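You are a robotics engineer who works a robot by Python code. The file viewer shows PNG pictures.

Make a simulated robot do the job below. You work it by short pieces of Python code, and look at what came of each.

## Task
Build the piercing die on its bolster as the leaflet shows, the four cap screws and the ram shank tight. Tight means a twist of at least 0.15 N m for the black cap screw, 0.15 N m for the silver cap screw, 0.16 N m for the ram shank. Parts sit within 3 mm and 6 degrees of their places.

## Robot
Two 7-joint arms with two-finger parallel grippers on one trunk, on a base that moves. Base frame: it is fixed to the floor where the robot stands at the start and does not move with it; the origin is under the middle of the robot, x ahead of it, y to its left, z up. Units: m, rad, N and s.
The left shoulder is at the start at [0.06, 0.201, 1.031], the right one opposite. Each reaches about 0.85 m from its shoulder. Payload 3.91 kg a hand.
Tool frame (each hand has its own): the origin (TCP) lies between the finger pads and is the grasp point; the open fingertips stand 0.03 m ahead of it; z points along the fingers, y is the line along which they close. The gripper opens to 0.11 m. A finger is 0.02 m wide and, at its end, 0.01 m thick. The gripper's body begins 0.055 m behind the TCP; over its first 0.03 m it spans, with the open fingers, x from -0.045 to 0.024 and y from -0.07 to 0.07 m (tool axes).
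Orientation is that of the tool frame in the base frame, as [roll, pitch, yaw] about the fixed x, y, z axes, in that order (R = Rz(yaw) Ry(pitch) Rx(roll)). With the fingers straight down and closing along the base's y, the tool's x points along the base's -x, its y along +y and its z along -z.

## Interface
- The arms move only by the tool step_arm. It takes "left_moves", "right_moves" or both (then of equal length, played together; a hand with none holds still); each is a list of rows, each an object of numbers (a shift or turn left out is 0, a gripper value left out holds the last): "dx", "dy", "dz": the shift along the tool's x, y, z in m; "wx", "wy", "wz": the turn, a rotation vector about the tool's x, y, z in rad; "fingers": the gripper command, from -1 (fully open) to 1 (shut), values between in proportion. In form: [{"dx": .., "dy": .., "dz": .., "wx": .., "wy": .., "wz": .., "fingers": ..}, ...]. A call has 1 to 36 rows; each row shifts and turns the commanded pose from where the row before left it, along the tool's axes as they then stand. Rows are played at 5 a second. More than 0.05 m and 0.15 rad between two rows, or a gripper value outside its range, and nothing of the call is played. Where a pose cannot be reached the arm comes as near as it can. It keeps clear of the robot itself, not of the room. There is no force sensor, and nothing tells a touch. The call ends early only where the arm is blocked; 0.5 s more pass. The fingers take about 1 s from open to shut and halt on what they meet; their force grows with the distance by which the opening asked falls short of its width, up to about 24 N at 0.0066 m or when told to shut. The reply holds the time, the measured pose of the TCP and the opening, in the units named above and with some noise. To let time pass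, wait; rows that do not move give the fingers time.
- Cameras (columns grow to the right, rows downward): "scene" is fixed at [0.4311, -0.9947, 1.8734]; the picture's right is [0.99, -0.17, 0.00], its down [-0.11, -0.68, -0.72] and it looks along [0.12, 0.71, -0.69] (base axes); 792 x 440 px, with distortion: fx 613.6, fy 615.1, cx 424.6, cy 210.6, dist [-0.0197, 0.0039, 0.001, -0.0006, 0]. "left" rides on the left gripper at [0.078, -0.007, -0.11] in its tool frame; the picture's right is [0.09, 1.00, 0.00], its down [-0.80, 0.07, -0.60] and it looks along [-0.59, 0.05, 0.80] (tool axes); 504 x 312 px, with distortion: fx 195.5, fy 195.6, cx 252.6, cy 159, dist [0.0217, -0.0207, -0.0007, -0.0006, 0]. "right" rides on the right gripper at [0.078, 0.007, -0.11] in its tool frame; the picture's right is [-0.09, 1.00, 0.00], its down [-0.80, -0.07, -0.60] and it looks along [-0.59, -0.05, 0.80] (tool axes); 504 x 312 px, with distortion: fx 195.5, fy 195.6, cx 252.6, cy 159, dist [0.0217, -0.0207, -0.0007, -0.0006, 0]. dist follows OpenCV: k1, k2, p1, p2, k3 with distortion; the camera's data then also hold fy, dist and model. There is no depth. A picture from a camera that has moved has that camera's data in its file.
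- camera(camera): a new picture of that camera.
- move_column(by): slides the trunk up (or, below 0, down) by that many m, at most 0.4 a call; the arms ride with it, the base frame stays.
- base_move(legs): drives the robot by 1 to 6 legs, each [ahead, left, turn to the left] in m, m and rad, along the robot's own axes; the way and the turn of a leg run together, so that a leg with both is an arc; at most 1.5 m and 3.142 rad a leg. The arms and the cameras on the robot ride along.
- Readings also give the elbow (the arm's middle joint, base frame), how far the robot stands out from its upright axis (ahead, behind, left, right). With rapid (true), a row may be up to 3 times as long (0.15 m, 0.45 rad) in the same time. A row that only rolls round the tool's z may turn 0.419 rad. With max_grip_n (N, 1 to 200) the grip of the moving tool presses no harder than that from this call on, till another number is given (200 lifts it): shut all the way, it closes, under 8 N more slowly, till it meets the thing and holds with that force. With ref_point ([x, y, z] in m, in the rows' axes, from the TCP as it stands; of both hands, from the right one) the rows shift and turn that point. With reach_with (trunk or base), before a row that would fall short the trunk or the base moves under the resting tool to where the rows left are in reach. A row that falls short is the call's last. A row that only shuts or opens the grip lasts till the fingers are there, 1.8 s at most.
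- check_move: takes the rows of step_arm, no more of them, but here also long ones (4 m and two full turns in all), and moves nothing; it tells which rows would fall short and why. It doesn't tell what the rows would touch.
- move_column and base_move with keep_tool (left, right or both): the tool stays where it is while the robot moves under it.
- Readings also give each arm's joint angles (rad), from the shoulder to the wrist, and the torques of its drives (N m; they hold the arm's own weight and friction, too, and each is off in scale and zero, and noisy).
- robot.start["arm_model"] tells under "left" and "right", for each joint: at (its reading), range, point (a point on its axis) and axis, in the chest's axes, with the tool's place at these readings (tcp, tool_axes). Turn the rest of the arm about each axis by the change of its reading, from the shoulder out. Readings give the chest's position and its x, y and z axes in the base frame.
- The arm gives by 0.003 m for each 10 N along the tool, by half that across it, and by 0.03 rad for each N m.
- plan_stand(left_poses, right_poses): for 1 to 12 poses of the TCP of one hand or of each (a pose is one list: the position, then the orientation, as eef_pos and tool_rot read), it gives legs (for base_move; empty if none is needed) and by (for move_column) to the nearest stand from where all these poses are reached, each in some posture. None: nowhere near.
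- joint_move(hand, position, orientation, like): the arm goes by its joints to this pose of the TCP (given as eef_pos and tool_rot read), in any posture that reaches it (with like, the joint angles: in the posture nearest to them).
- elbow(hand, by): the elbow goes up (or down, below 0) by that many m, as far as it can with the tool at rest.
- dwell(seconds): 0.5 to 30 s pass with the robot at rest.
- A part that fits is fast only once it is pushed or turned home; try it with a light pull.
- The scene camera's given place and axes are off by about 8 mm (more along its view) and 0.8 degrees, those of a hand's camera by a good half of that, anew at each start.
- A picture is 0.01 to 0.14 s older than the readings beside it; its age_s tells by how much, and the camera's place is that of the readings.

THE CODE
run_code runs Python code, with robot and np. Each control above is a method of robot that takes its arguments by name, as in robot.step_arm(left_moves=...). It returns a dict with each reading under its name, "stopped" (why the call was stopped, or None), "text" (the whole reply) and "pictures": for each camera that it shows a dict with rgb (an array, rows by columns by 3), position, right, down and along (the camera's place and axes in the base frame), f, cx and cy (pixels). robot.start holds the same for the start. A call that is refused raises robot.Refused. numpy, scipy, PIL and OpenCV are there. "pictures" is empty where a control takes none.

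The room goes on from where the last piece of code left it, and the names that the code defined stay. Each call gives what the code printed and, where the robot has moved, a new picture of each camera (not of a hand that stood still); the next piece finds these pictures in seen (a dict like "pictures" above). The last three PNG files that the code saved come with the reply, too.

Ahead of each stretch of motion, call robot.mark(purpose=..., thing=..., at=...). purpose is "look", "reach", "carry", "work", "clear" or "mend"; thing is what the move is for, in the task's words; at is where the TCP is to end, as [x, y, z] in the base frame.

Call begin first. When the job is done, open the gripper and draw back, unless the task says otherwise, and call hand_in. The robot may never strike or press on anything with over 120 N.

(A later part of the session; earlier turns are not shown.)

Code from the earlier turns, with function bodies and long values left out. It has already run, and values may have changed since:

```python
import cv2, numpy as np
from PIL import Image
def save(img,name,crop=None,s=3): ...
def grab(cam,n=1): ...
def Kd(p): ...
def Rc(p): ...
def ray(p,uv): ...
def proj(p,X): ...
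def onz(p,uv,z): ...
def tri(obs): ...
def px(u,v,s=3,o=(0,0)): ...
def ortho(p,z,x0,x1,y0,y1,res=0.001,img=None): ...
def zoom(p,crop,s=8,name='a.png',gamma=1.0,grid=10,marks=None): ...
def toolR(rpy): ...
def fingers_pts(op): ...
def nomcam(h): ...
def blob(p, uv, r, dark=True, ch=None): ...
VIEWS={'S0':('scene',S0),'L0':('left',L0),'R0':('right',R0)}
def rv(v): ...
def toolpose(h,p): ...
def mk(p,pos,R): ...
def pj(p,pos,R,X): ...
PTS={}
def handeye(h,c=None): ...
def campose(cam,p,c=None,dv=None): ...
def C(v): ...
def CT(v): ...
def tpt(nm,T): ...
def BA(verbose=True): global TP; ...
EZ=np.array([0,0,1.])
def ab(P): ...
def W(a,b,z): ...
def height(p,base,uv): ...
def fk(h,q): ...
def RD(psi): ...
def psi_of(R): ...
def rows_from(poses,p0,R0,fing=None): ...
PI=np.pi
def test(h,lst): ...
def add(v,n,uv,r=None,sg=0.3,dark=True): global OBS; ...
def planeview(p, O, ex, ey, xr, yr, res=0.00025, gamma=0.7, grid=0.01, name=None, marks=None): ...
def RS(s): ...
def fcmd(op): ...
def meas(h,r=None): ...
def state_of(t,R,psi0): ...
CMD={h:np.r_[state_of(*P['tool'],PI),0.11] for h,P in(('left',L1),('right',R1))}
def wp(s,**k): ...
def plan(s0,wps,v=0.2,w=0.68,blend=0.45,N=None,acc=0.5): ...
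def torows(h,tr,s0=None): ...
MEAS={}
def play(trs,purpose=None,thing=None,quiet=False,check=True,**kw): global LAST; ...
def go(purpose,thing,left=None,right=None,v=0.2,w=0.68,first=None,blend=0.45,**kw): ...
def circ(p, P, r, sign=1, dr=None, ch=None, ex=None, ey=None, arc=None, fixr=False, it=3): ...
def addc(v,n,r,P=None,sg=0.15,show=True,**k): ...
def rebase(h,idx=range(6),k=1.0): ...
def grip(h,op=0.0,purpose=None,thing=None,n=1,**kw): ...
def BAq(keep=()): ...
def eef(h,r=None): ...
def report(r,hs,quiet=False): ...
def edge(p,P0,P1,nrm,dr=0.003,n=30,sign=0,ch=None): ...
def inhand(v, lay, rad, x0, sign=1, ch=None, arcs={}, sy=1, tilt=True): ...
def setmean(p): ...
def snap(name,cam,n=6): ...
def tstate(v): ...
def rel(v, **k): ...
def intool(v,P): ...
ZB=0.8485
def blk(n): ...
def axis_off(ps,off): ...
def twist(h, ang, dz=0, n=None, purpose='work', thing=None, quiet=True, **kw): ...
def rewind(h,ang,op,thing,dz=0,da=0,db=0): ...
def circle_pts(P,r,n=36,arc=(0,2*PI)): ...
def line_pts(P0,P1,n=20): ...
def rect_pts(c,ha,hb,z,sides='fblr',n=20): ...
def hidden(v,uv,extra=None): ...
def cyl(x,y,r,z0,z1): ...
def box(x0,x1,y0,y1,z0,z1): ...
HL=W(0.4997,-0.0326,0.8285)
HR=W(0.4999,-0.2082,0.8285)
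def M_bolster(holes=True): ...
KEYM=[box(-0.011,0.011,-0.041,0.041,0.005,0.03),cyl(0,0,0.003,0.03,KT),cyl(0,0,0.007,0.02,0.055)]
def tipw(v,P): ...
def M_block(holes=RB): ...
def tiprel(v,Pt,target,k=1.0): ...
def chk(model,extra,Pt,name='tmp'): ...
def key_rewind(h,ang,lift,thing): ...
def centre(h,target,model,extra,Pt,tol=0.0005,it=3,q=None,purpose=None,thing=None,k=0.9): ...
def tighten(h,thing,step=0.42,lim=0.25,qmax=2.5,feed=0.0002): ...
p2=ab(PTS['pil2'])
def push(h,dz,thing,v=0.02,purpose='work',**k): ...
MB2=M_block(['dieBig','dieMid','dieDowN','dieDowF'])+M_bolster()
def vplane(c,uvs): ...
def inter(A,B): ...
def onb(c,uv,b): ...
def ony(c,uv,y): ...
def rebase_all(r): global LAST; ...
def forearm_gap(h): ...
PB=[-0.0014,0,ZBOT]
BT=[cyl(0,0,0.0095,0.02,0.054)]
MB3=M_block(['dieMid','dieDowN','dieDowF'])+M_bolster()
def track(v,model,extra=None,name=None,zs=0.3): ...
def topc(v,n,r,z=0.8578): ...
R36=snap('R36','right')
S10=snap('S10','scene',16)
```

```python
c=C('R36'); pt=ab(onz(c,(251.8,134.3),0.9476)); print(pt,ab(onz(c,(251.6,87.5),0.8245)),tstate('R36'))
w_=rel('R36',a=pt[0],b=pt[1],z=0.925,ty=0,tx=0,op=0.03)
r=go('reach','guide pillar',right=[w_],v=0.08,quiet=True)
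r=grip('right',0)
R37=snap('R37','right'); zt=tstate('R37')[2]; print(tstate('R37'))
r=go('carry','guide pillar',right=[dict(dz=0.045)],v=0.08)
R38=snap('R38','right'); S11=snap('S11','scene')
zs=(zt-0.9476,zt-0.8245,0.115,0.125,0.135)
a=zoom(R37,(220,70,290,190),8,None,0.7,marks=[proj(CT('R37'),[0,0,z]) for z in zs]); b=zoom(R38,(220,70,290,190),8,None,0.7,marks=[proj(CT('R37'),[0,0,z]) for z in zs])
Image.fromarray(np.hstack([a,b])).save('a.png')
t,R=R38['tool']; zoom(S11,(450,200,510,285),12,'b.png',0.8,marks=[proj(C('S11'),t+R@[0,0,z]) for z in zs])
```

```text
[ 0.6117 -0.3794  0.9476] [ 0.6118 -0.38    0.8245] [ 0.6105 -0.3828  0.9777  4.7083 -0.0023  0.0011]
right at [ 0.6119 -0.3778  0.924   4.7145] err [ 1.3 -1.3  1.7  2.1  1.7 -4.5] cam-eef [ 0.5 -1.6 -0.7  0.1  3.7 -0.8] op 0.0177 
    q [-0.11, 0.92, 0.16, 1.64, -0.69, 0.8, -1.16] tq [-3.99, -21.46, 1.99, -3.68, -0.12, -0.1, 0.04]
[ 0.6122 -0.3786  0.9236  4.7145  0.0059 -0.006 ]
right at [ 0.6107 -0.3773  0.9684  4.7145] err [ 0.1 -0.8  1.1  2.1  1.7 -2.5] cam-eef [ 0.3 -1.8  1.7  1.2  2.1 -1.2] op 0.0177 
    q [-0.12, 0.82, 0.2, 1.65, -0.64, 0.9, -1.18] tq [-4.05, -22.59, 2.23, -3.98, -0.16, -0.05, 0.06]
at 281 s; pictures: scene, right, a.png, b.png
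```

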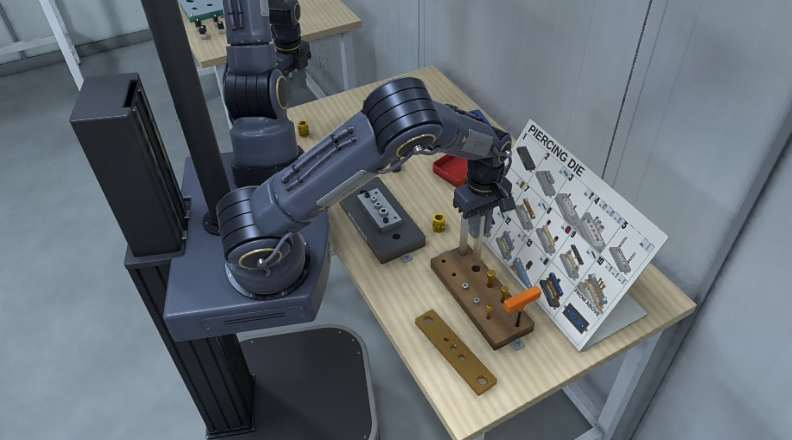

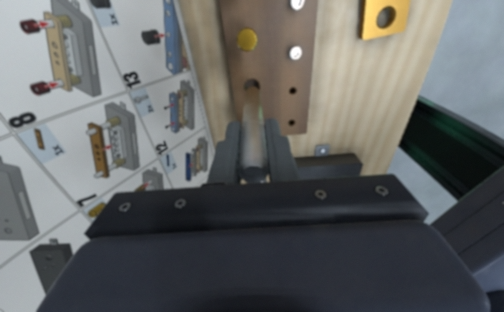

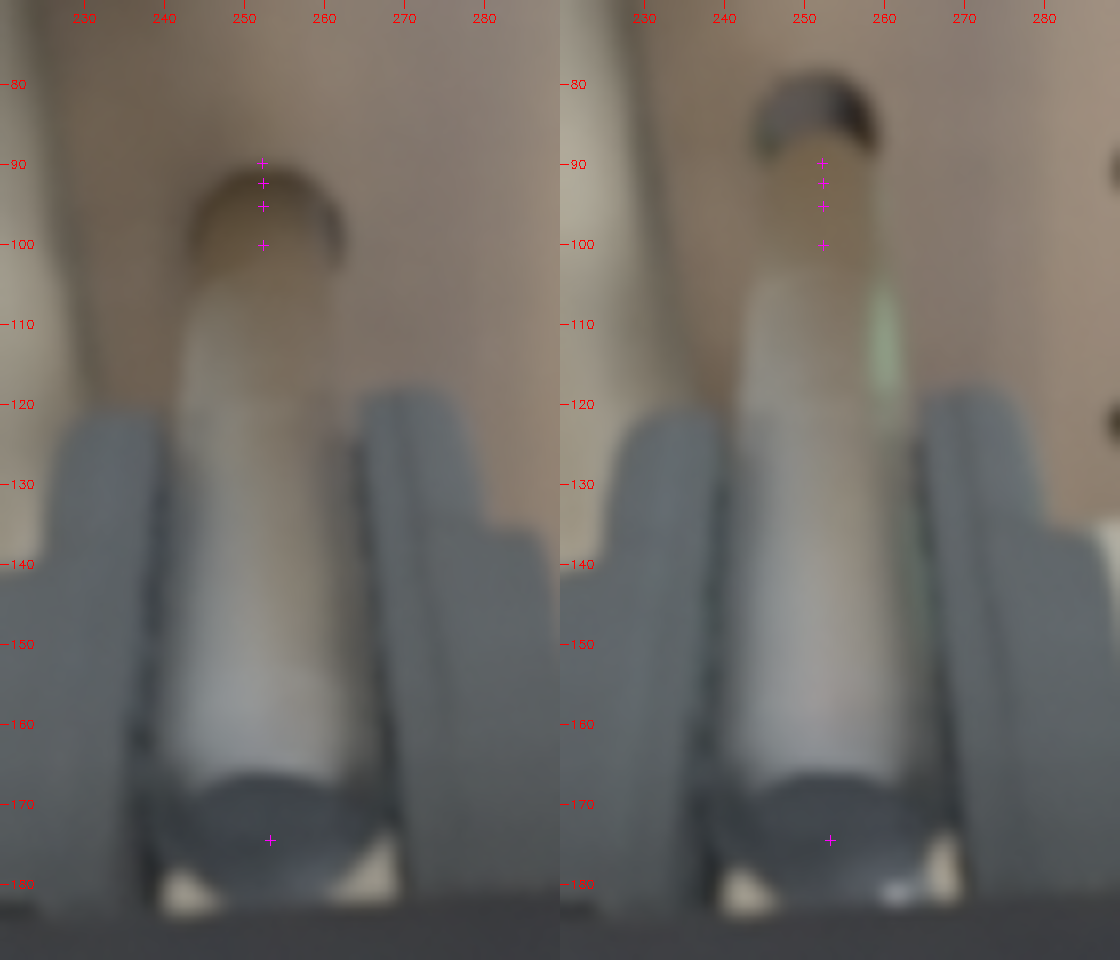

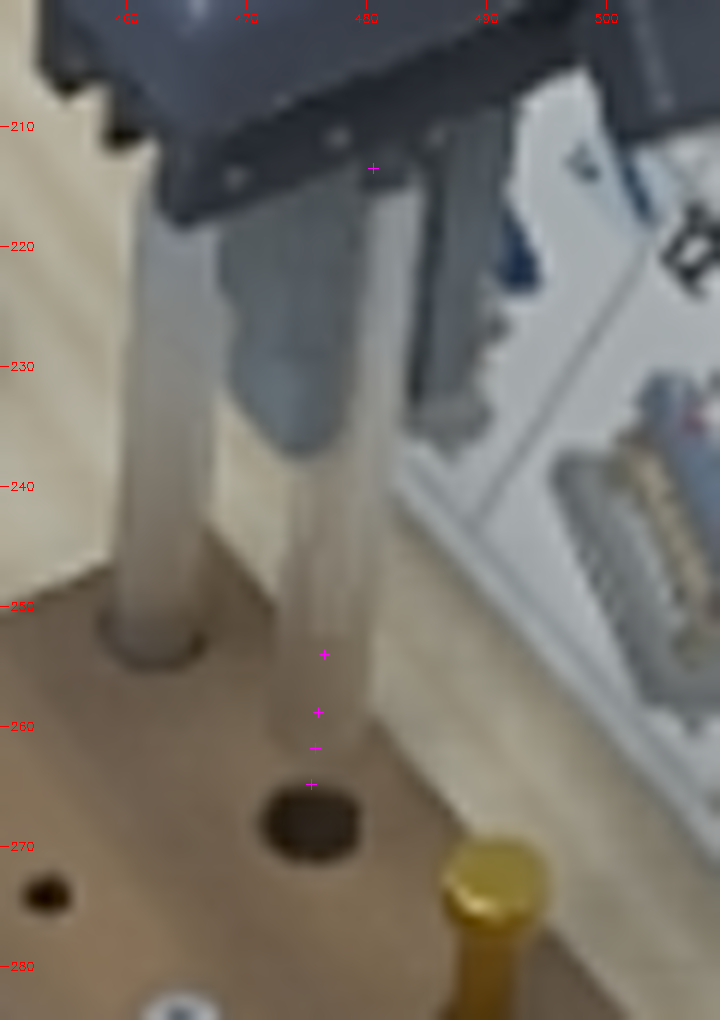

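```python
PP=[0.0,-0.0008,0.1226]; PM=[cyl(0,0,0.0095,-0.03,0.124)]
tg=ab(HL)
r=go('carry','guide pillar',right=[dict(a=0.55,b=-0.365,z=1.0),dict(a=0.505,b=-0.2,z=1.01),dict(a=tg[0]-0.001,b=tg[1]+0.001,z=1.005,ty=0,tx=0.002),dict(z=0.958)],blend=0.5)
MB4=M_block(['dieDowN','dieDowF'])+M_bolster()
R39=snap('R39','right'); track('R39',MB4,PM,'a.png'); print(ab(tipw('R39',PP)),tg,tstate('R39'))
zoom(R39,(225,70,285,120),16,'b.png',0.7,marks=[proj(C('R39'),circle_pts(HL,0.0101)[0]),proj(CT('R39'),cyl(PP[0],PP[1],0.0085,PP[2],PP[2]))])
```

```text
right at [ 0.4974 -0.0349  0.9598  4.7145] err [-1.3 -3.3  1.8  2.1  0.  -3.6] cam-eef [ 0.1 -0.5  0.8 -1.3  1.3 -0.5] op 0.0177 
    q [-0.86, 1.08, 0.28, 1.64, -0.58, 0.85, -0.4] tq [-2.45, -24.12, 2.01, -3.97, -0.1, -0.03, 0.08]
R39 track shift ab [-0.55 -1.98 -0.06] yaw -0.3 n 78 med 0.20
[ 0.4975 -0.0373  0.8376] [ 0.4997 -0.0326  0.8285] [ 0.4969 -0.0372  0.9602  4.7135  0.0007 -0.0018]
at 285 s; pictures: scene, right, a.png, b.png
```

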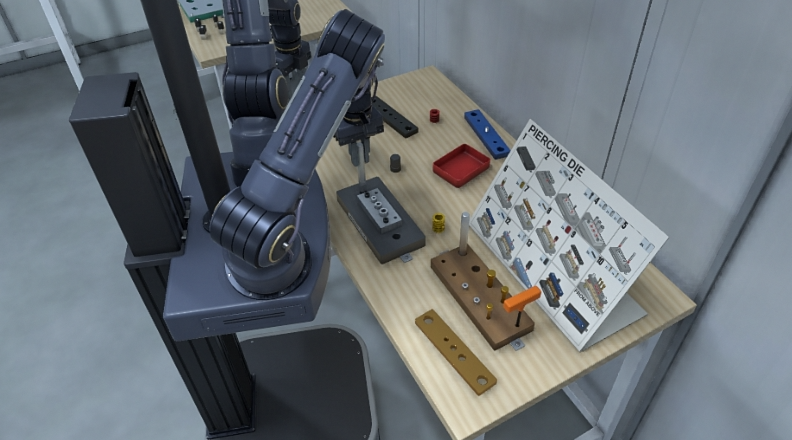

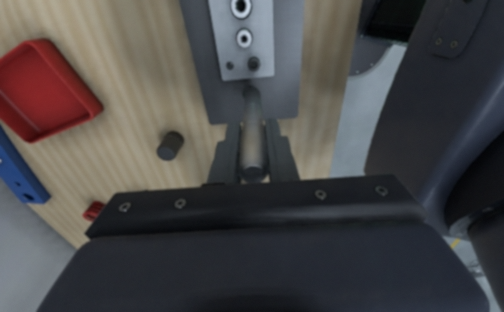

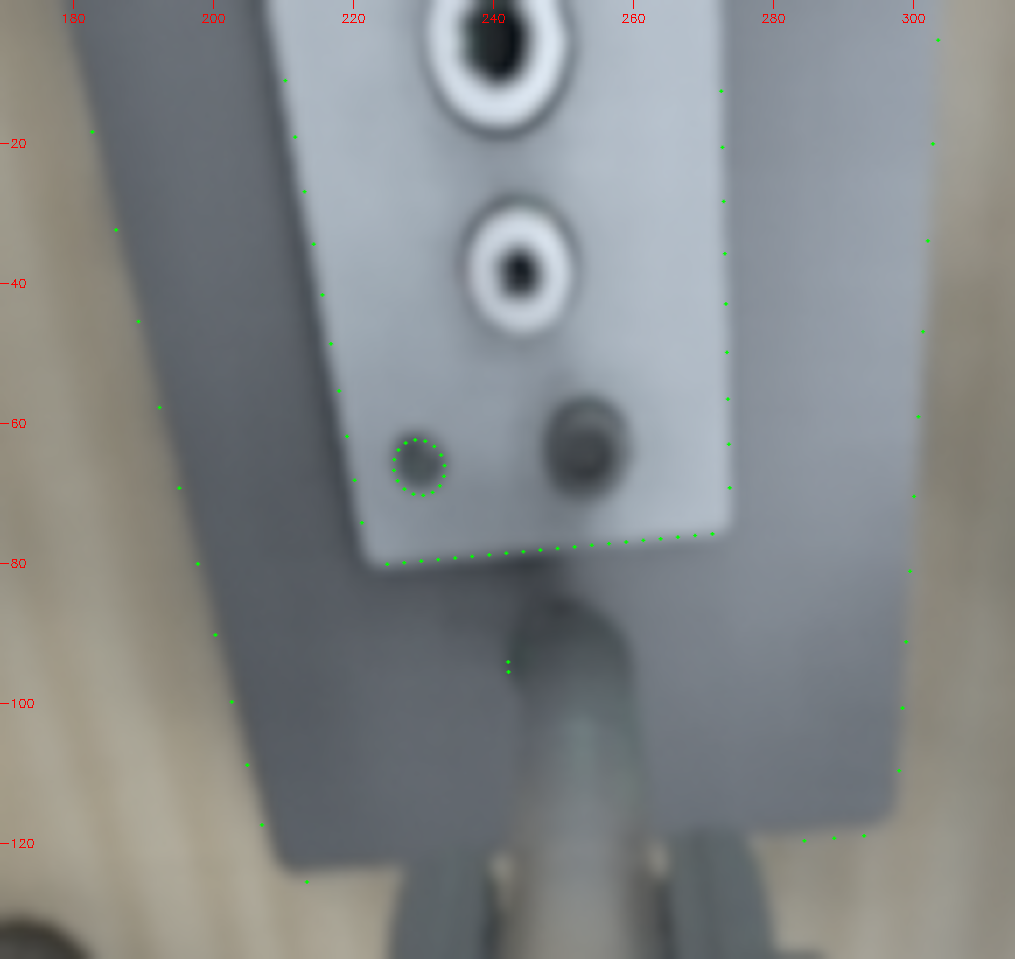

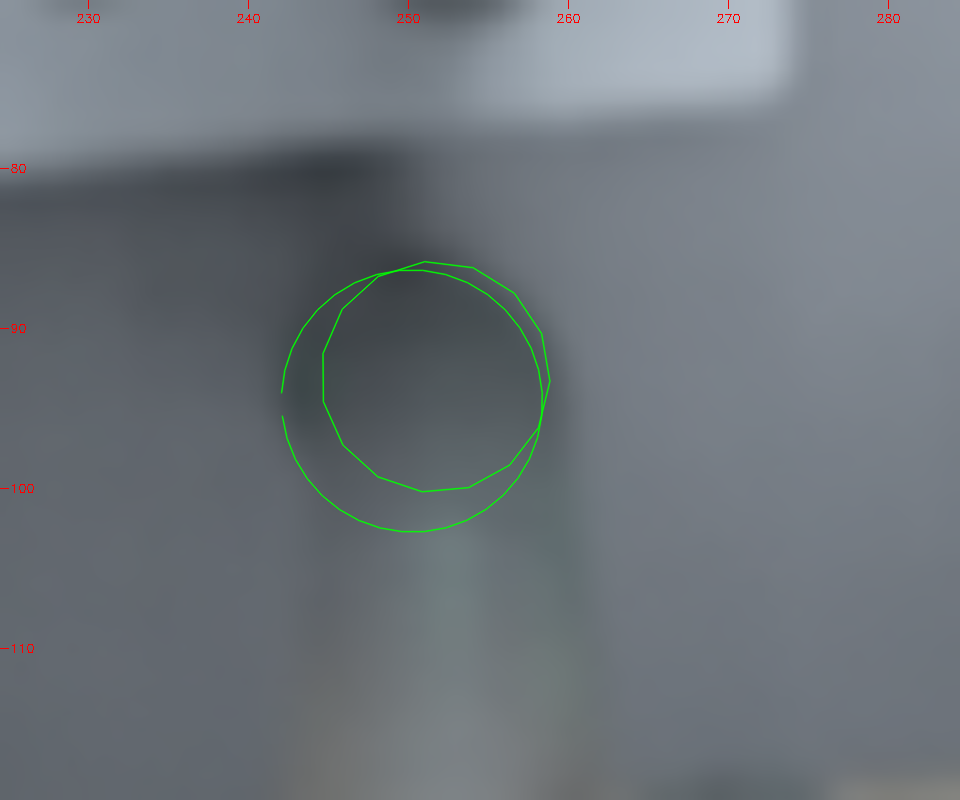

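```python
def M_bolster(holes=(HL,HR)): return rect_pts((0.4998,-0.1204),0.06,0.1238,0.8285)+[circle_pts(h,0.0101) for h in holes]
def M_btn(): return [circle_pts(W(a,b,0.8593),r,24) for a,b,r in((0.4996,-0.0939,.0033),(0.4997,-0.1172,.0045),(0.4996,-0.1448,.006))]
MB4=M_block(['dieDowN','dieDowF'])+M_bolster()+M_btn(); PP=[0.0,-0.0004,0.1226]
track('R39',MB4,PM); print(ab(tipw('R39',PP)))
w_=tiprel('R39',PP,[tg[0],tg[1],0.831],0.85)
r=go('carry','guide pillar',right=[w_],v=0.02)
q=centre('right',tg,MB4,PM,PP,tol=0.0006,it=2,k=0.8)
zoom(VIEWS['tmp'][1],(225,70,285,120),16,'b.png',0.7,marks=[proj(C('tmp'),circle_pts(HL,0.0101)[0])])
```

```text
R39 track shift ab [-0.56 -1.94 -0.07] yaw -0.1 n 103 med 0.28
[ 0.4971 -0.0372  0.8376]
right at [ 0.4999 -0.0293  0.9524  4.7145] err [-1.  -1.7  1.   2.1  0.  -3.6] cam-eef [ 0.3 -0.3  2.2 -2.4  2.3 -0.8] op 0.0177 
    q [-0.87, 1.11, 0.28, 1.61, -0.58, 0.85, -0.39] tq [-2.7, -23.62, 1.92, -4.35, -0.09, 0.02, 0.02]
tmp track shift ab [-0.34 -2.23 -0.7 ] yaw -0.2 n 99 med 0.33
   tip [ 0.4999 -0.0319  0.8307]
tmp track shift ab [-1.08 -1.3  -0.81] yaw -0.3 n 99 med 0.35
   tip [ 0.5001 -0.0328  0.8307]
at 287 s; pictures: scene, right, b.png
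```

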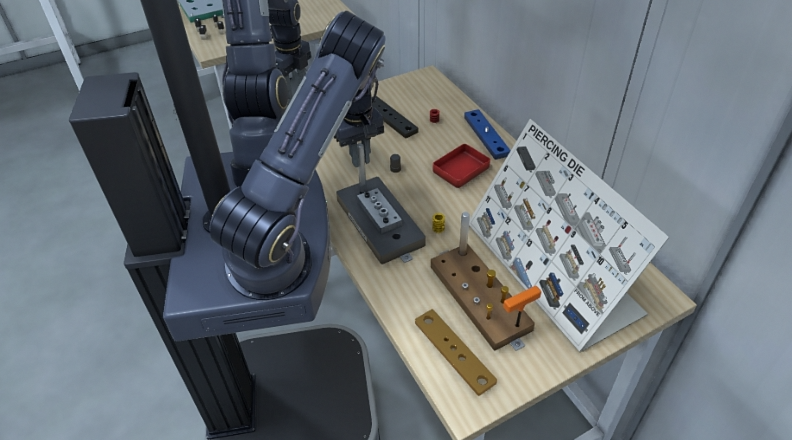

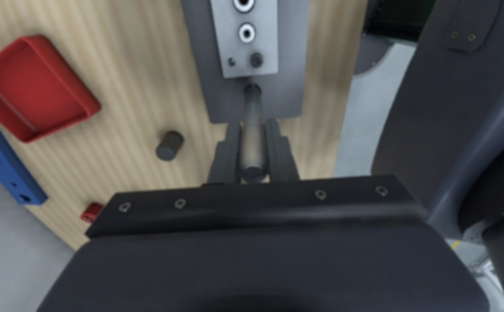

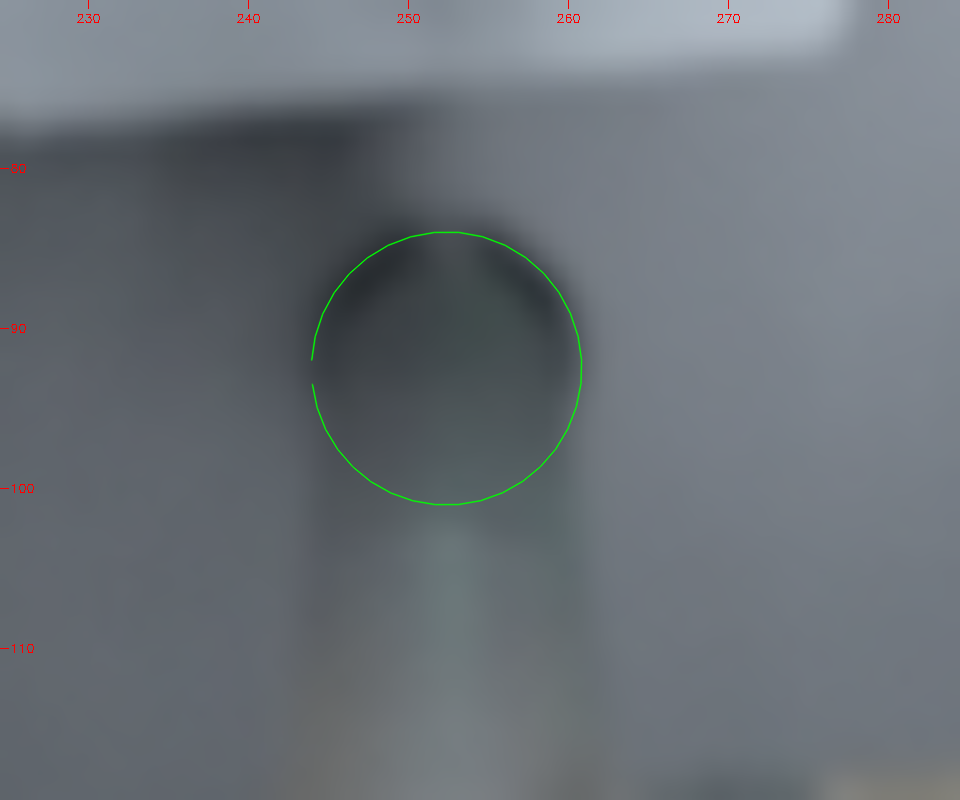

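```python
z0=MEAS['right'][2]
d=push('right',-0.007,'guide pillar',purpose='carry',v=0.02,db=-0.0004)
if d<-0.0045:
    d=push('right',-0.012,'guide pillar',v=0.025)
    if d<-0.0095: d=push('right',-0.008,'guide pillar',v=0.025)
q=chk(MB4,PM,PP,'R40')
zoom(VIEWS['R40'][1],(220,70,290,190),8,'a.png',0.7,marks=[proj(CT('R37'),[0,0,-0.024]),proj(C('R40'),circle_pts(HL,0.0101)[0])])
```

```text
moved -5.6 of -7.0 pos [ 0.5006 -0.0315  0.9471] err [-0.2 -2.9  2.7  2.1  0.  -3.6] op 0.0177 tq [-2.77, -24.23, 1.74, -4.27, -0.15, -0.06, 0.11]
moved -13.2 of -12.0 pos [ 0.5003 -0.031   0.9339] err [-0.5 -2.4  1.5  2.1  1.  -3.6] op 0.0177 tq [-2.84, -24.52, 1.69, -5.03, -0.44, -0.5, 0.1]
moved -7.4 of -8.0 pos [ 0.4996 -0.0308  0.9265] err [-1.2 -2.2  2.1  1.1  3.  -0.4] op 0.0177 tq [-2.89, -25.21, 2.3, -4.43, -0.14, -0.8, 0.04]
R40 track shift ab [-0.6  -1.28 -1.88] yaw -0.4 n 95 med 0.30
   tip [ 0.5    -0.0329  0.8041]
at 290 s; pictures: scene, right, a.png
```

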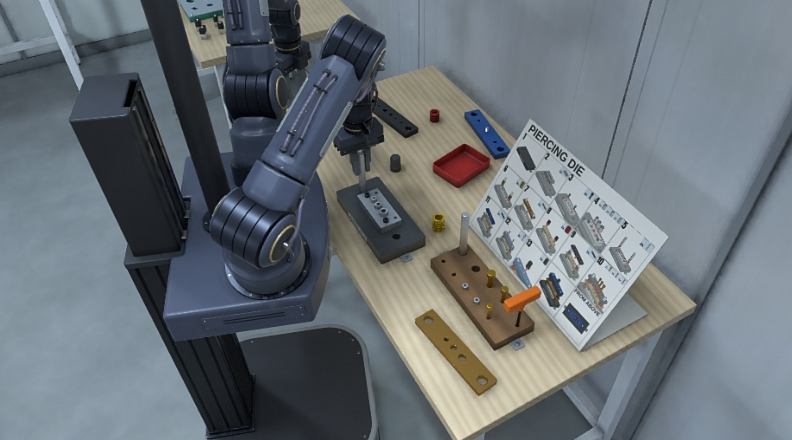

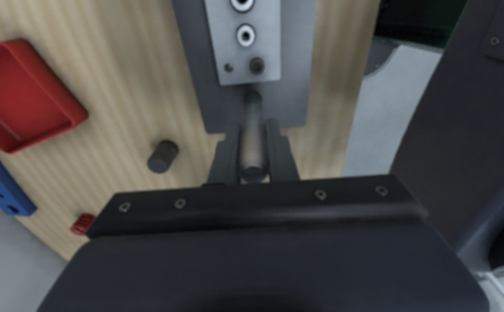

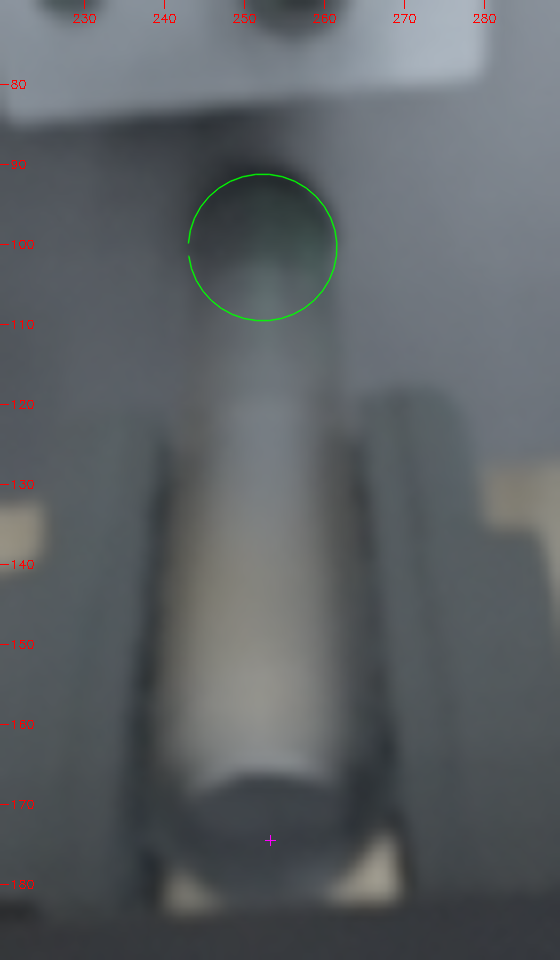

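```python
import inspect
print({k:ab(v).round(4).tolist() for k,v in PTS.items()})
print(PM,KEYM)
```

```text
{'dieBig': [0.6198, 0.2783, 0.8181], 'dieMid': [0.622, 0.2506, 0.8181], 'dieSm': [0.624, 0.2268, 0.8181], 'holeL': [0.4996, -0.0325, 0.8284], 'holeR': [0.4999, -0.2082, 0.8284], 'rsp': [0.8325, 0.1788, 0.8274], 'scrL': [0.493, -0.0706, 0.8284], 'scrR': [0.4931, -0.1704, 0.8284], 'ysp': [0.6135, -0.2111, 0.8376], 'ysp1': [0.4713, 0.302, 0.8386], 'blkBig': [0.7186, 0.2751, 0.8142], 'blkL': [0.7088, 0.3369, 0.8142], 'blkMid': [0.7231, 0.2476, 0.8142], 'blkR': [0.7356, 0.1634, 0.8142], 'blkSm': [0.7271, 0.2241, 0.8142], 'blkTL': [0.7146, 0.3039, 0.8142], 'blkTR': [0.7314, 0.1975, 0.8142], 'bluL': [0.9374, 0.1266, 0.8168], 'bluR': [0.9106, -0.0481, 0.8168], 'bluSL': [0.9315, 0.0924, 0.8168], 'bluSR': [0.9157, -0.0141, 0.8168], 'bs1': [0.5577, -0.325, 0.835], 'bs2': [0.5579, -0.3701, 0.835], 'btn2': [0.84, 0.095, 0.8285], 'dowL': [0.5181, -0.0702, 0.839], 'dowR': [0.5182, -0.1706, 0.839], 'gBig': [0.4662, -0.5505, 0.8098], 'gL': [0.4535, -0.4384, 0.8098], 'gMid': [0.4628, -0.5228, 0.8098], 'gR': [0.4733, -0.6133, 0.8098], 'gSm': [0.4601, -0.4988, 0.8098], 'pil1': [0.6097, -0.3246, 0.9476], 'pil2': [0.6094, -0.3799, 0.9476], 'shank': [0.6278, 0.0388, 0.8381], 'ss1': [0.5581, -0.415, 0.8348], 'ss2': [0.5584, -0.4602, 0.8348], 'dieScrN': [0.6327, 0.2044, 0.8181], 'dieDowN': [0.6076, 0.2024, 0.8181], 'dieScrF': [0.6249, 0.304, 0.8181], 'dieDowF': [0.6, 0.302, 0.8181], 'btn3': [0.813, -0.1971, 0.8227], 'btnS': [0.4077, 0.2954, 0.8277], 'rackC': [0.5355, -0.3061, 0.8242], 'pL': [0.6104, -0.4355, 0.8656], 'pM': [0.6106, -0.4857, 0.8659], 'pS': [0.5585, -0.5052, 0.8663], 'keyH': [0.601, -0.5496, 0.8228]}
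[array([[ 0.0095,  0.    , -0.03  ],
       [ 0.0095,  0.    ,  0.124 ],
       [ 0.0087,  0.0039, -0.03  ],
       [ 0.0087,  0.0039,  0.124 ],
       [ 0.0064,  0.0071, -0.03  ],
       [ 0.0064,  0.0071,  0.124 ],
       [ 0.0029,  0.009 , -0.03  ],
       [ 0.0029,  0.009 ,  0.124 ],
       [-0.001 ,  0.0094, -0.03  ],
       [-0.001 ,  0.0094,  0.124 ],
       [-0.0047,  0.0082, -0.03  ],
       [-0.0047,  0.0082,  0.124 ],
       [-0.0077,  0.0056, -0.03  ],
       [-0.0077,  0.0056,  0.124 ],
       [-0.0093,  0.002 , -0.03  ],
       [-0.0093,  0.002 ,  0.124 ],
       [-0.0093, -0.002 , -0.03  ],
       [-0.0093, -0.002 ,  0.124 ],
       [-0.0077, -0.0056, -0.03  ],
       [-0.0077, -0.0056,  0.124 ],
       [-0.0048, -0.0082, -0.03  ],
       [-0.0048, -0.0082,  0.124 ],
       [-0.001 , -0.0094, -0.03  ],
       [-0.001 , -0.0094,  0.124 ],
       [ 0.0029, -0.009 , -0.03  ],
       [ 0.0029, -0.009 ,  0.124 ],
       [ 0.0064, -0.0071, -0.03  ],
       [ 0.0064, -0.0071,  0.124 ],
       [ 0.0087, -0.0039, -0.03  ],
       [ 0.0087, -0.0039,  0.124 ],
       [ 0.0095, -0.    , -0.03  ],
       [ 0.0095, -0.    ,  0.124 ]])] [array([[-0.011, -0.041,  0.005],
       [-0.011, -0.041,  0.03 ],
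       [-0.011,  0.041,  0.005],
       [-0.011,  0.041,  0.03 ],
       [ 0.011, -0.041,  0.005],
       [ 0.011, -0.041,  0.03 ],
       [ 0.011,  0.041,  0.005],
       [ 0.011,  0.041,  0.03 ]]), array([[ 0.003 ,  0.    ,  0.03  ],
       [ 0.003 ,  0.    ,  0.126 ],
       [ 0.0027,  0.0012,  0.03  ],
       [ 0.0027,  0.0012,  0.126 ],
       [ 0.002 ,  0.0022,  0.03  ],
       [ 0.002 ,  0.0022,  0.126 ],
       [ 0.0009,  0.0029,  0.03  ],
       [ 0.0009,  0.0029,  0.126 ],
       [-0.0003,  0.003 ,  0.03  ],
       [-0.0003,  0.003 ,  0.126 ],
       [-0.0015,  0.0026,  0.03  ],
       [-0.0015,  0.0026,  0.126 ],
       [-0.0024,  0.0018,  0.03  ],
       [-0.0024,  0.0018,  0.126 ],
       [-0.0029,  0.0006,  0.03  ],
       [-0.0029,  0.0006,  0.126 ],
       [-0.0029, -0.0006,  0.03  ],
       [-0.0029, -0.0006,  0.126 ],
       [-0.0024, -0.0018,  0.03  ],
       [-0.0024, -0.0018,  0.126 ],
       [-0.0015, -0.0026,  0.03  ],
       [-0.0015, -0.0026,  0.126 ],
       [-0.0003, -0.003 ,  0.03  ],
       [-0.0003, -0.003 ,  0.126 ],
       [ 0.0009, -0.0029,  0.03  ],
       [ 0.0009, -0.0029,  0.126 ],
       [ 0.002 , -0.0022,  0.03  ],
       [ 0.002 , -0.0022,  0.126 ],
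       [ 0.0027, -0.0012,  0.03  ],
       [ 0.0027, -0.0012,  0.126 ],
       [ 0.003 , -0.    ,  0.03  ],
       [ 0.003 , -0.    ,  0.126 ]]), array([[ 0.007 ,  0.    ,  0.02  ],
       [ 0.007 ,  0.    ,  0.055 ],
       [ 0.0064,  0.0028,  0.02  ],
       [ 0.0064,  0.0028,  0.055 ],
       [ 0.0047,  0.0052,  0.02  ],
       [ 0.0047,  0.0052,  0.055 ],
       [ 0.0022,  0.0067,  0.02  ],
       [ 0.0022,  0.0067,  0.055 ],
       [-0.0007,  0.007 ,  0.02  ],
       [-0.0007,  0.007 ,  0.055 ],
       [-0.0035,  0.0061,  0.02  ],
       [-0.0035,  0.0061,  0.055 ],
       [-0.0057,  0.0041,  0.02  ],
       [-0.0057,  0.0041,  0.055 ],
       [-0.0068,  0.0015,  0.02  ],
       [-0.0068,  0.0015,  0.055 ],
       [-0.0068, -0.0015,  0.02  ],
       [-0.0068, -0.0015,  0.055 ],
       [-0.0057, -0.0041,  0.02  ],
       [-0.0057, -0.0041,  0.055 ],
       [-0.0035, -0.0061,  0.02  ],
       [-0.0035, -0.0061,  0.055 ],
       [-0.0007, -0.007 ,  0.02  ],
       [-0.0007, -0.007 ,  0.055 ],
       [ 0.0022, -0.0067,  0.02  ],
       [ 0.0022, -0.0067,  0.055 ],
       [ 0.0047, -0.0052,  0.02  ],
       [ 0.0047, -0.0052,  0.055 ],
       [ 0.0064, -0.0028,  0.02  ],
       [ 0.0064, -0.0028,  0.055 ],
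       [ 0.007 , -0.    ,  0.02  ],
       [ 0.007 , -0.    ,  0.055 ]])]
at 290 s; pictures: none, as the robot has not moved
```

```python
p=snap('S12','scene',4); save(p['rgb'],'s.png',s=2)
```

```text
at 290 s; pictures: s.png
```

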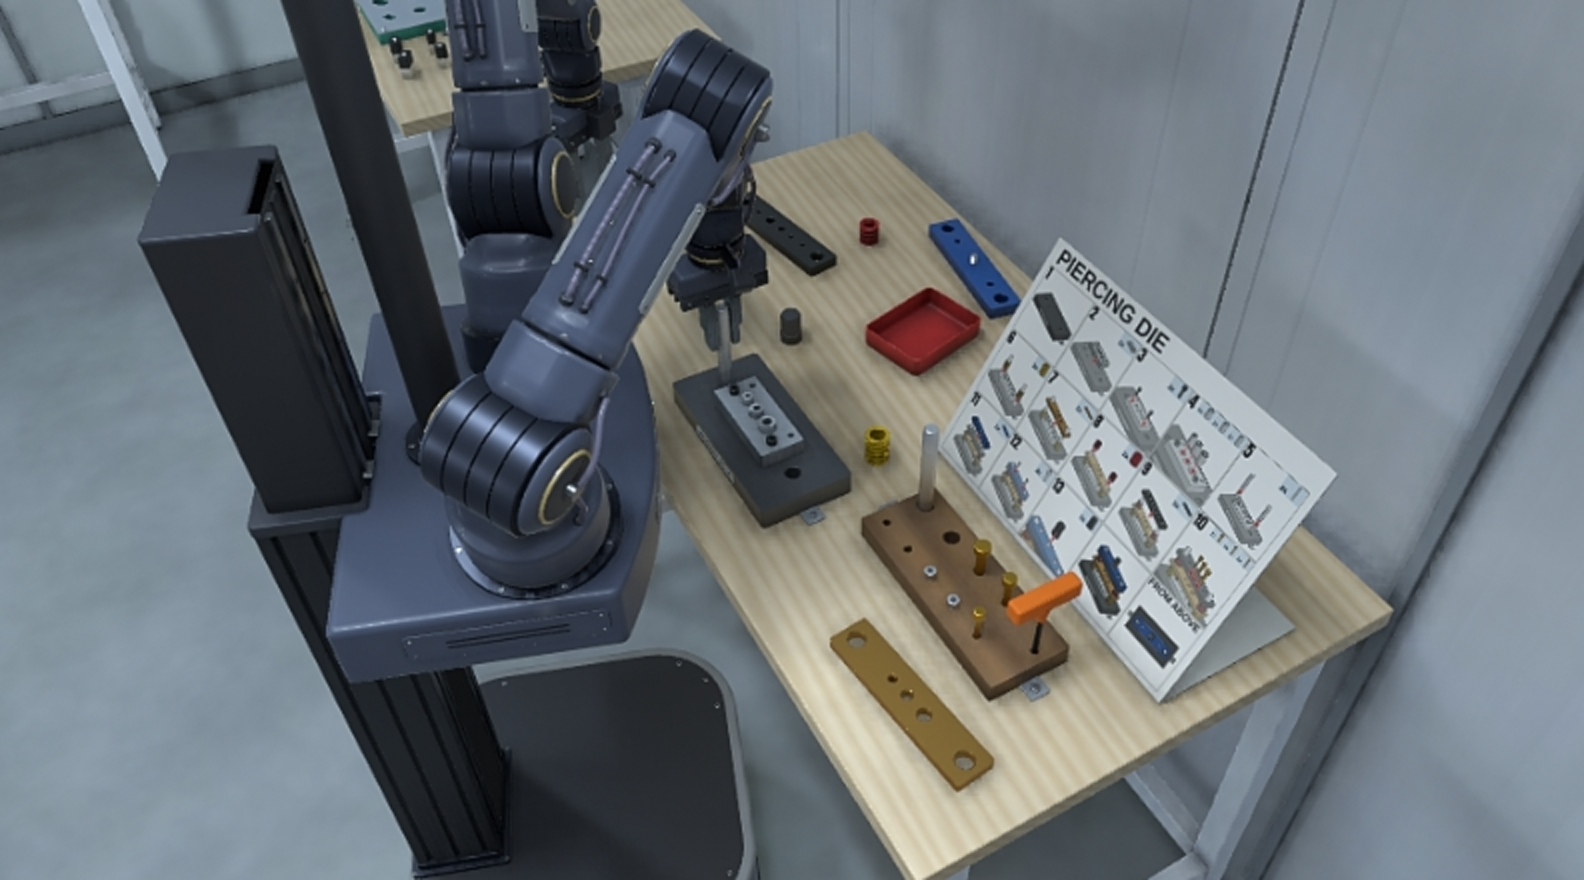

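```python
push('right',-0.006,'guide pillar',v=0.015)
```

```text
moved -1.8 of -6.0 pos [ 0.5001 -0.0309  0.9247] err [-0.7 -2.3  6.3  1.1  5.  -2.6] op 0.0177 tq [-1.94, -18.46, 1.37, -4.18, -0.36, -1.23, 0.01]
at 291 s; pictures: scene
```

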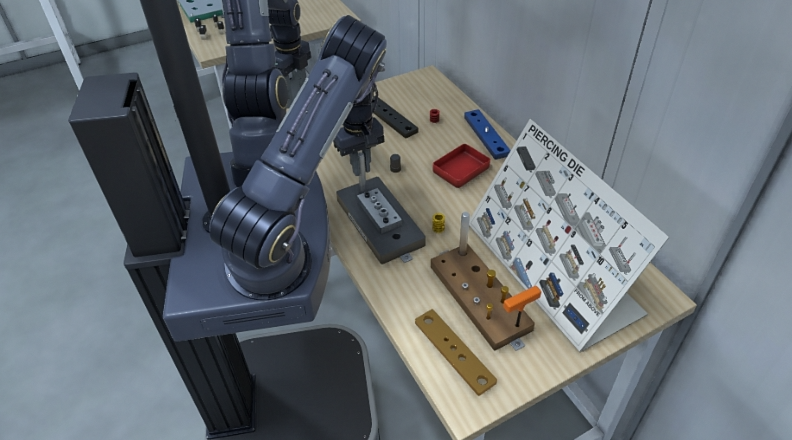

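```python
push('right',-0.003,'guide pillar',v=0.015)
p=snap('R41','right',4); save(p['rgb'],'r.png',s=2)
```

```text
moved -0.1 of -3.0 pos [ 0.5    -0.0308  0.9246] err [-0.8 -2.2  9.2  1.1  1.  -0.4] op 0.0176 tq [-1.71, -12.7, 0.1, -2.31, -0.5, -1.36, 0.04]
at 292 s; pictures: scene, r.png
```

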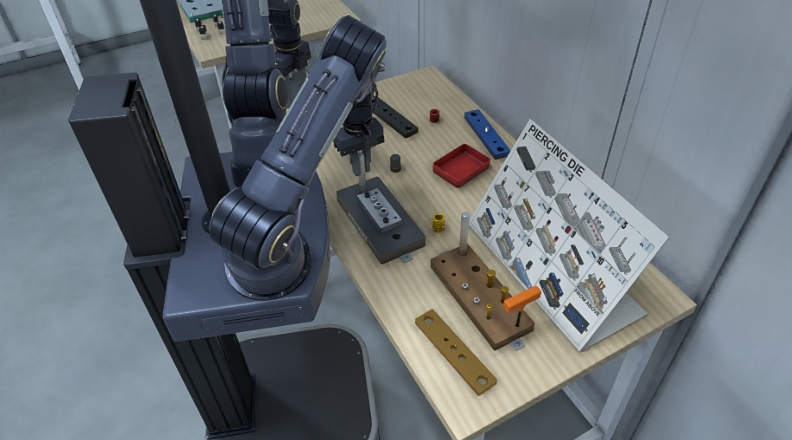

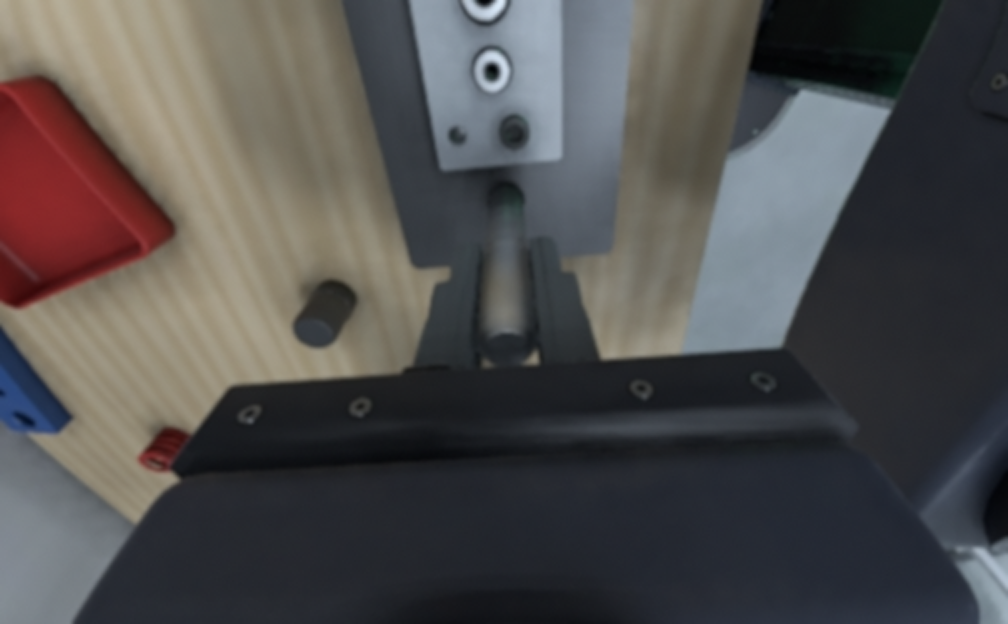

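```python
push('right',0.0095,'guide pillar',v=0.02)
```

```text
moved 0.2 of 9.5 pos [ 0.5002 -0.0312  0.9248] err [-0.6 -2.6 -0.1  2.1 -2.  -2.6] op 0.0175 tq [-2.4, -25.76, 1.87, -4.16, -0.26, -0.25, 0.08]
at 293 s; pictures: scene
```

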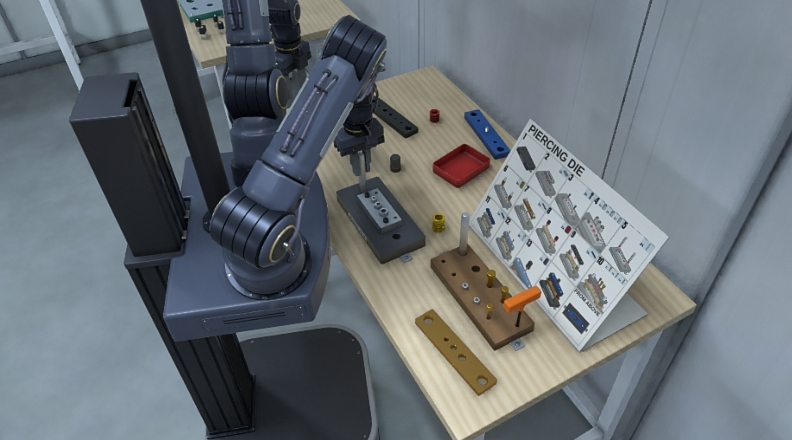

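```python
push('right',0.002,'guide pillar',v=0.02)
```

```text
moved 3.4 of 2.0 pos [ 0.4995 -0.0294  0.9282] err [-1.3 -0.8  1.3  0.1 -3.   2.6] op 0.0175 tq [-2.44, -25.16, 1.83, -4.21, -0.17, 0.02, 0.01]
at 294 s; pictures: scene, right
```

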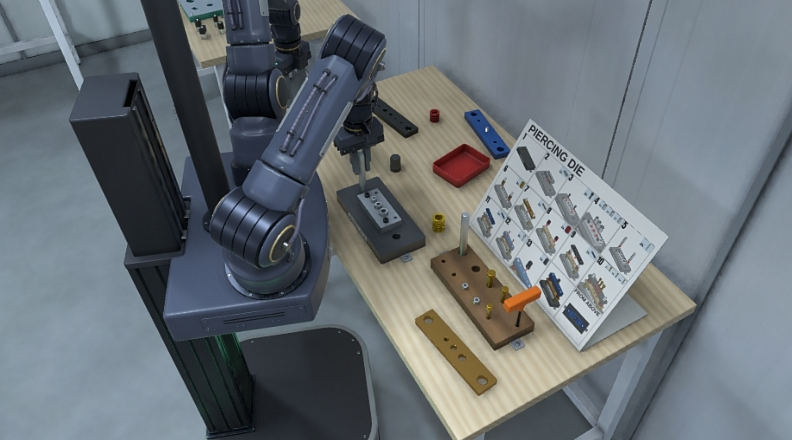

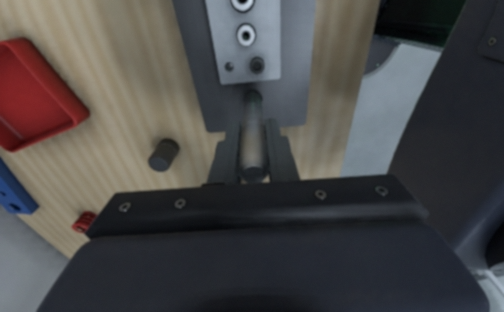

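```python
push('right',-0.0155,'guide pillar',v=0.02,db=-0.0008)
p=snap('R42','right',4)
a=zoom(VIEWS['R41'][1],(215,60,295,200),6,None,0.7); b=zoom(p,(215,60,295,200),6,None,0.7); Image.fromarray(np.hstack([a,b])).save('r.png')
```

```text
moved -4.7 of -15.5 pos [ 0.5    -0.0292  0.9235] err [-0.8  0.2 12.1  3.1 -2.  -1.6] op 0.0175 tq [-0.77, -11.63, -1.47, -1.04, -0.75, -0.84, 0.0]
at 296 s; pictures: scene, right, r.png
```

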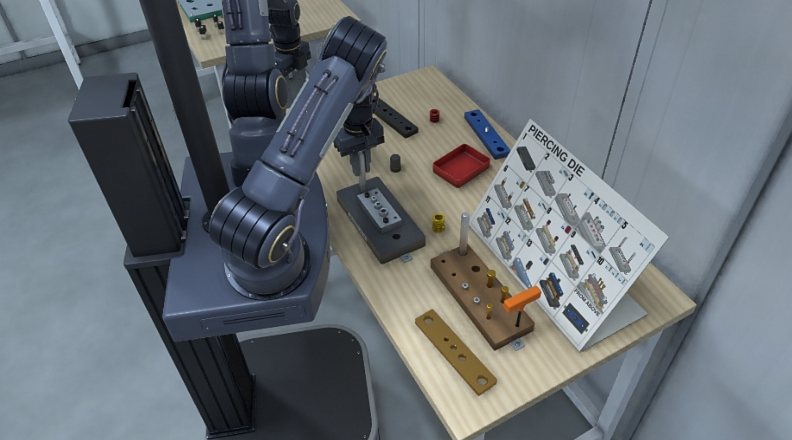

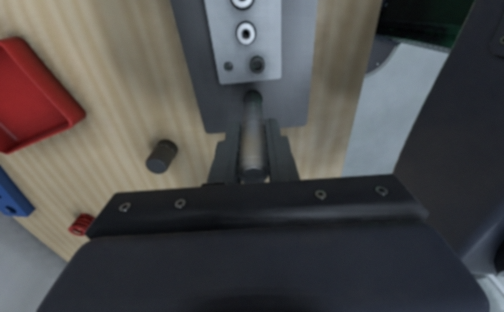

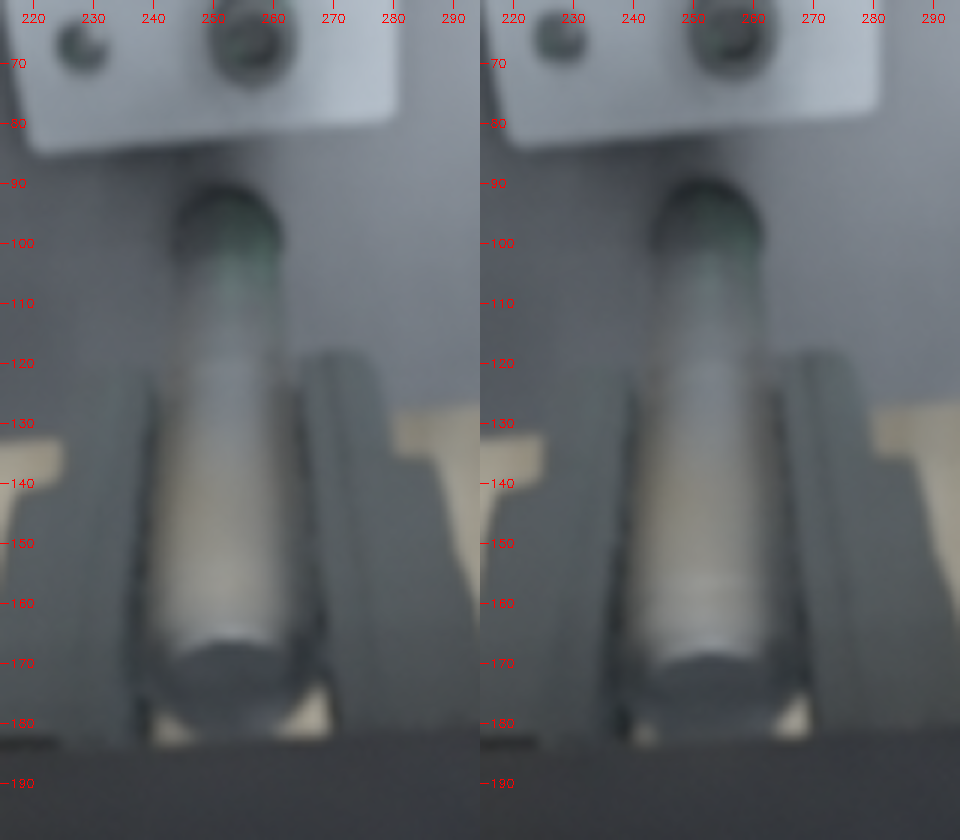

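```python
go('work','guide pillar',right=[dict(z=0.9205)],v=0.03,quiet=True)
grip('right',0.028,'work','guide pillar')
p=snap('R43','right',4)
go('work','guide pillar',right=[dict(z=0.8945)],v=0.05)
q=snap('R44','right',4)
a=zoom(p,(215,60,295,200),6,None,0.7); b=zoom(q,(215,60,295,200),6,None,0.7); Image.fromarray(np.hstack([a,b])).save('r.png')
```

```text
right at [ 0.5004 -0.0315  0.9221  4.7135] err [-0.4 -2.1  1.6  1.1 -0.  -0.4] cam-eef [-0.2 -0.3  1.4 -0.7  3.9  0.7] op 0.0285 
    q [-0.87, 1.17, 0.25, 1.62, -0.61, 0.78, -0.38] tq [-2.79, -22.3, 1.21, -3.42, -0.18, 0.04, 0.12]
right at [ 0.5028 -0.0305  0.8973  4.7135] err [ 2.  -1.1  2.8  1.1  2.   1.6] cam-eef [-1.3 -0.6  1.2 -0.7  1.9 -0.6] op 0.0285 
    q [-0.88, 1.23, 0.22, 1.6, -0.63, 0.73, -0.36] tq [-2.33, -21.55, 1.11, -2.73, -0.11, -0.08, 0.06]
at 299 s; pictures: scene, right, r.png
```

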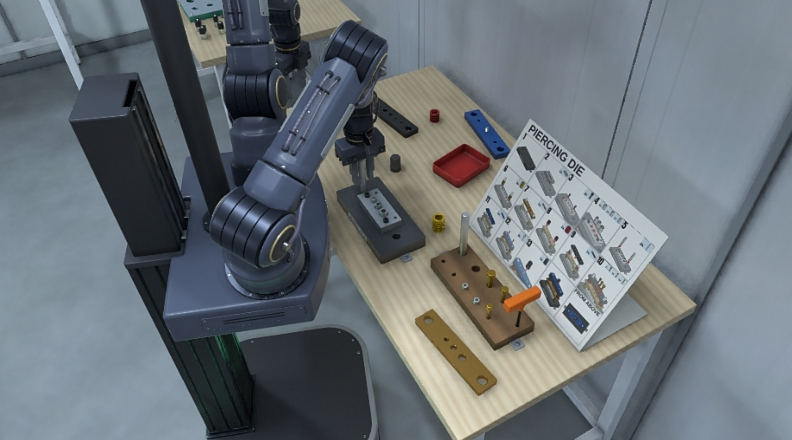

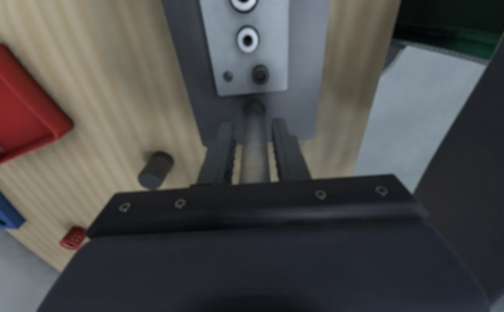

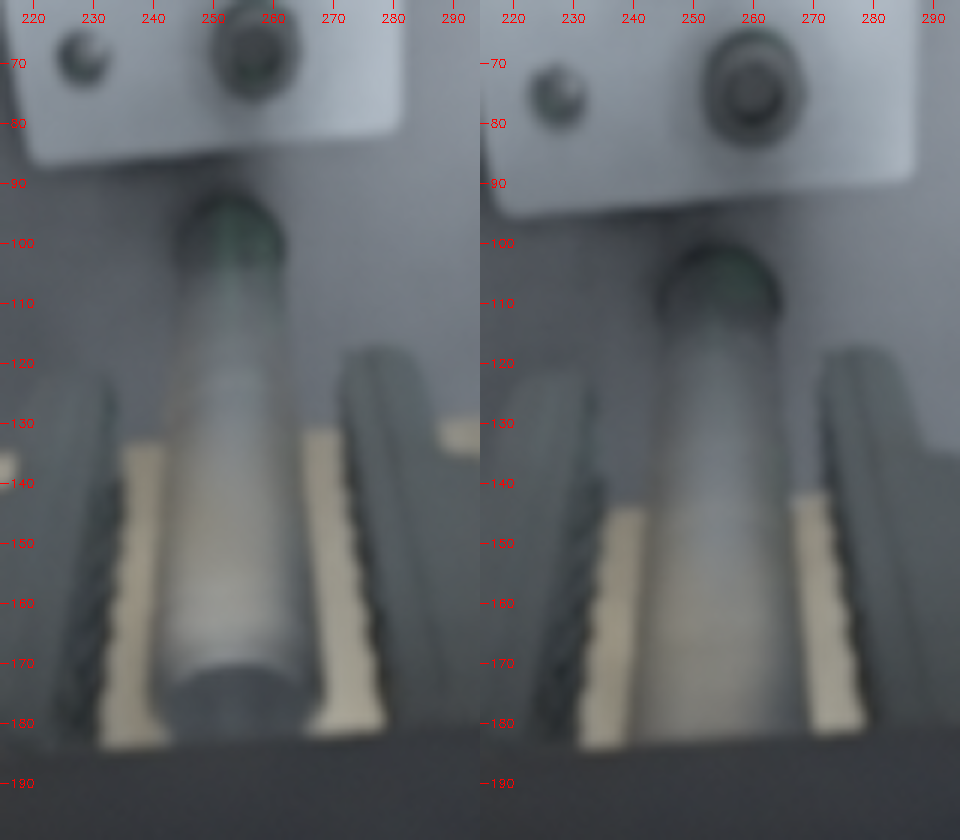

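```python
m=push('right',-0.009,'guide pillar',v=0.02,da=-0.0012)
if abs(m)<0.007:
    push('right',-0.011,'guide pillar',v=0.02)
```

```text
moved 0.2 of -9.0 pos [ 0.5004 -0.0294  0.8975] err [ 0.8 -0.  12.   0.1 -6.   7.6] op 0.0285 tq [-1.72, -6.7, -1.06, 0.84, -0.06, -0.26, 0.12]
moved 0.0 of -11.0 pos [ 0.5001 -0.0286  0.8975] err [ 0.5  0.8 23.   1.1 -9.  13.6] op 0.0285 tq [-0.64, 7.6, -3.04, 4.09, -0.12, -0.95, 0.07]
at 302 s; pictures: scene
```

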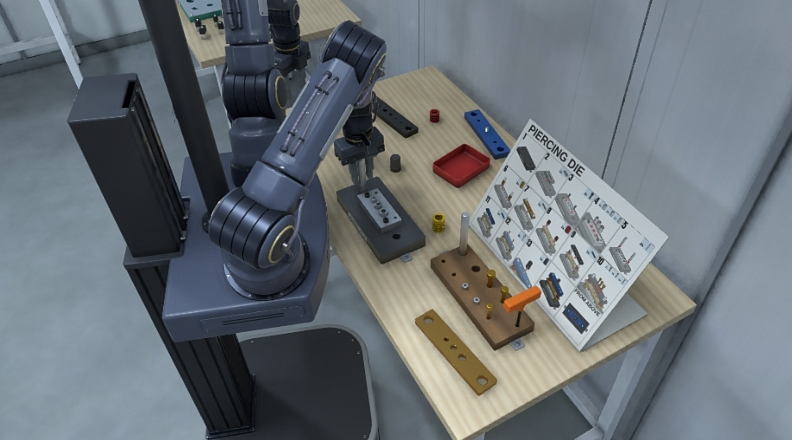

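```python
go('work','guide pillar',right=[dict(z=0.898)],v=0.06,quiet=True)
grip('right',0.0,'work','guide pillar')
push('right',0.003,'guide pillar',v=0.02)
```

```text
right at [ 0.4996 -0.0303  0.9007  4.7135] err [-0.  -0.9  2.7  1.1  2.   2.6] cam-eef [ 0.2  0.4  1.5  0.5  0.9 -2.1] op 0.0177 
    q [-0.88, 1.22, 0.22, 1.61, -0.62, 0.73, -0.36] tq [-2.59, -22.87, 1.54, -2.16, 0.0, 0.06, 0.09]
moved 0.2 of 3.0 pos [ 0.4994 -0.0304  0.9009] err [-0.2 -1.  -0.1  1.1 -0.   3.6] op 0.0177 tq [-2.68, -23.96, 2.23, -2.94, 0.16, 0.37, 0.02]
at 305 s; pictures: scene, right
```

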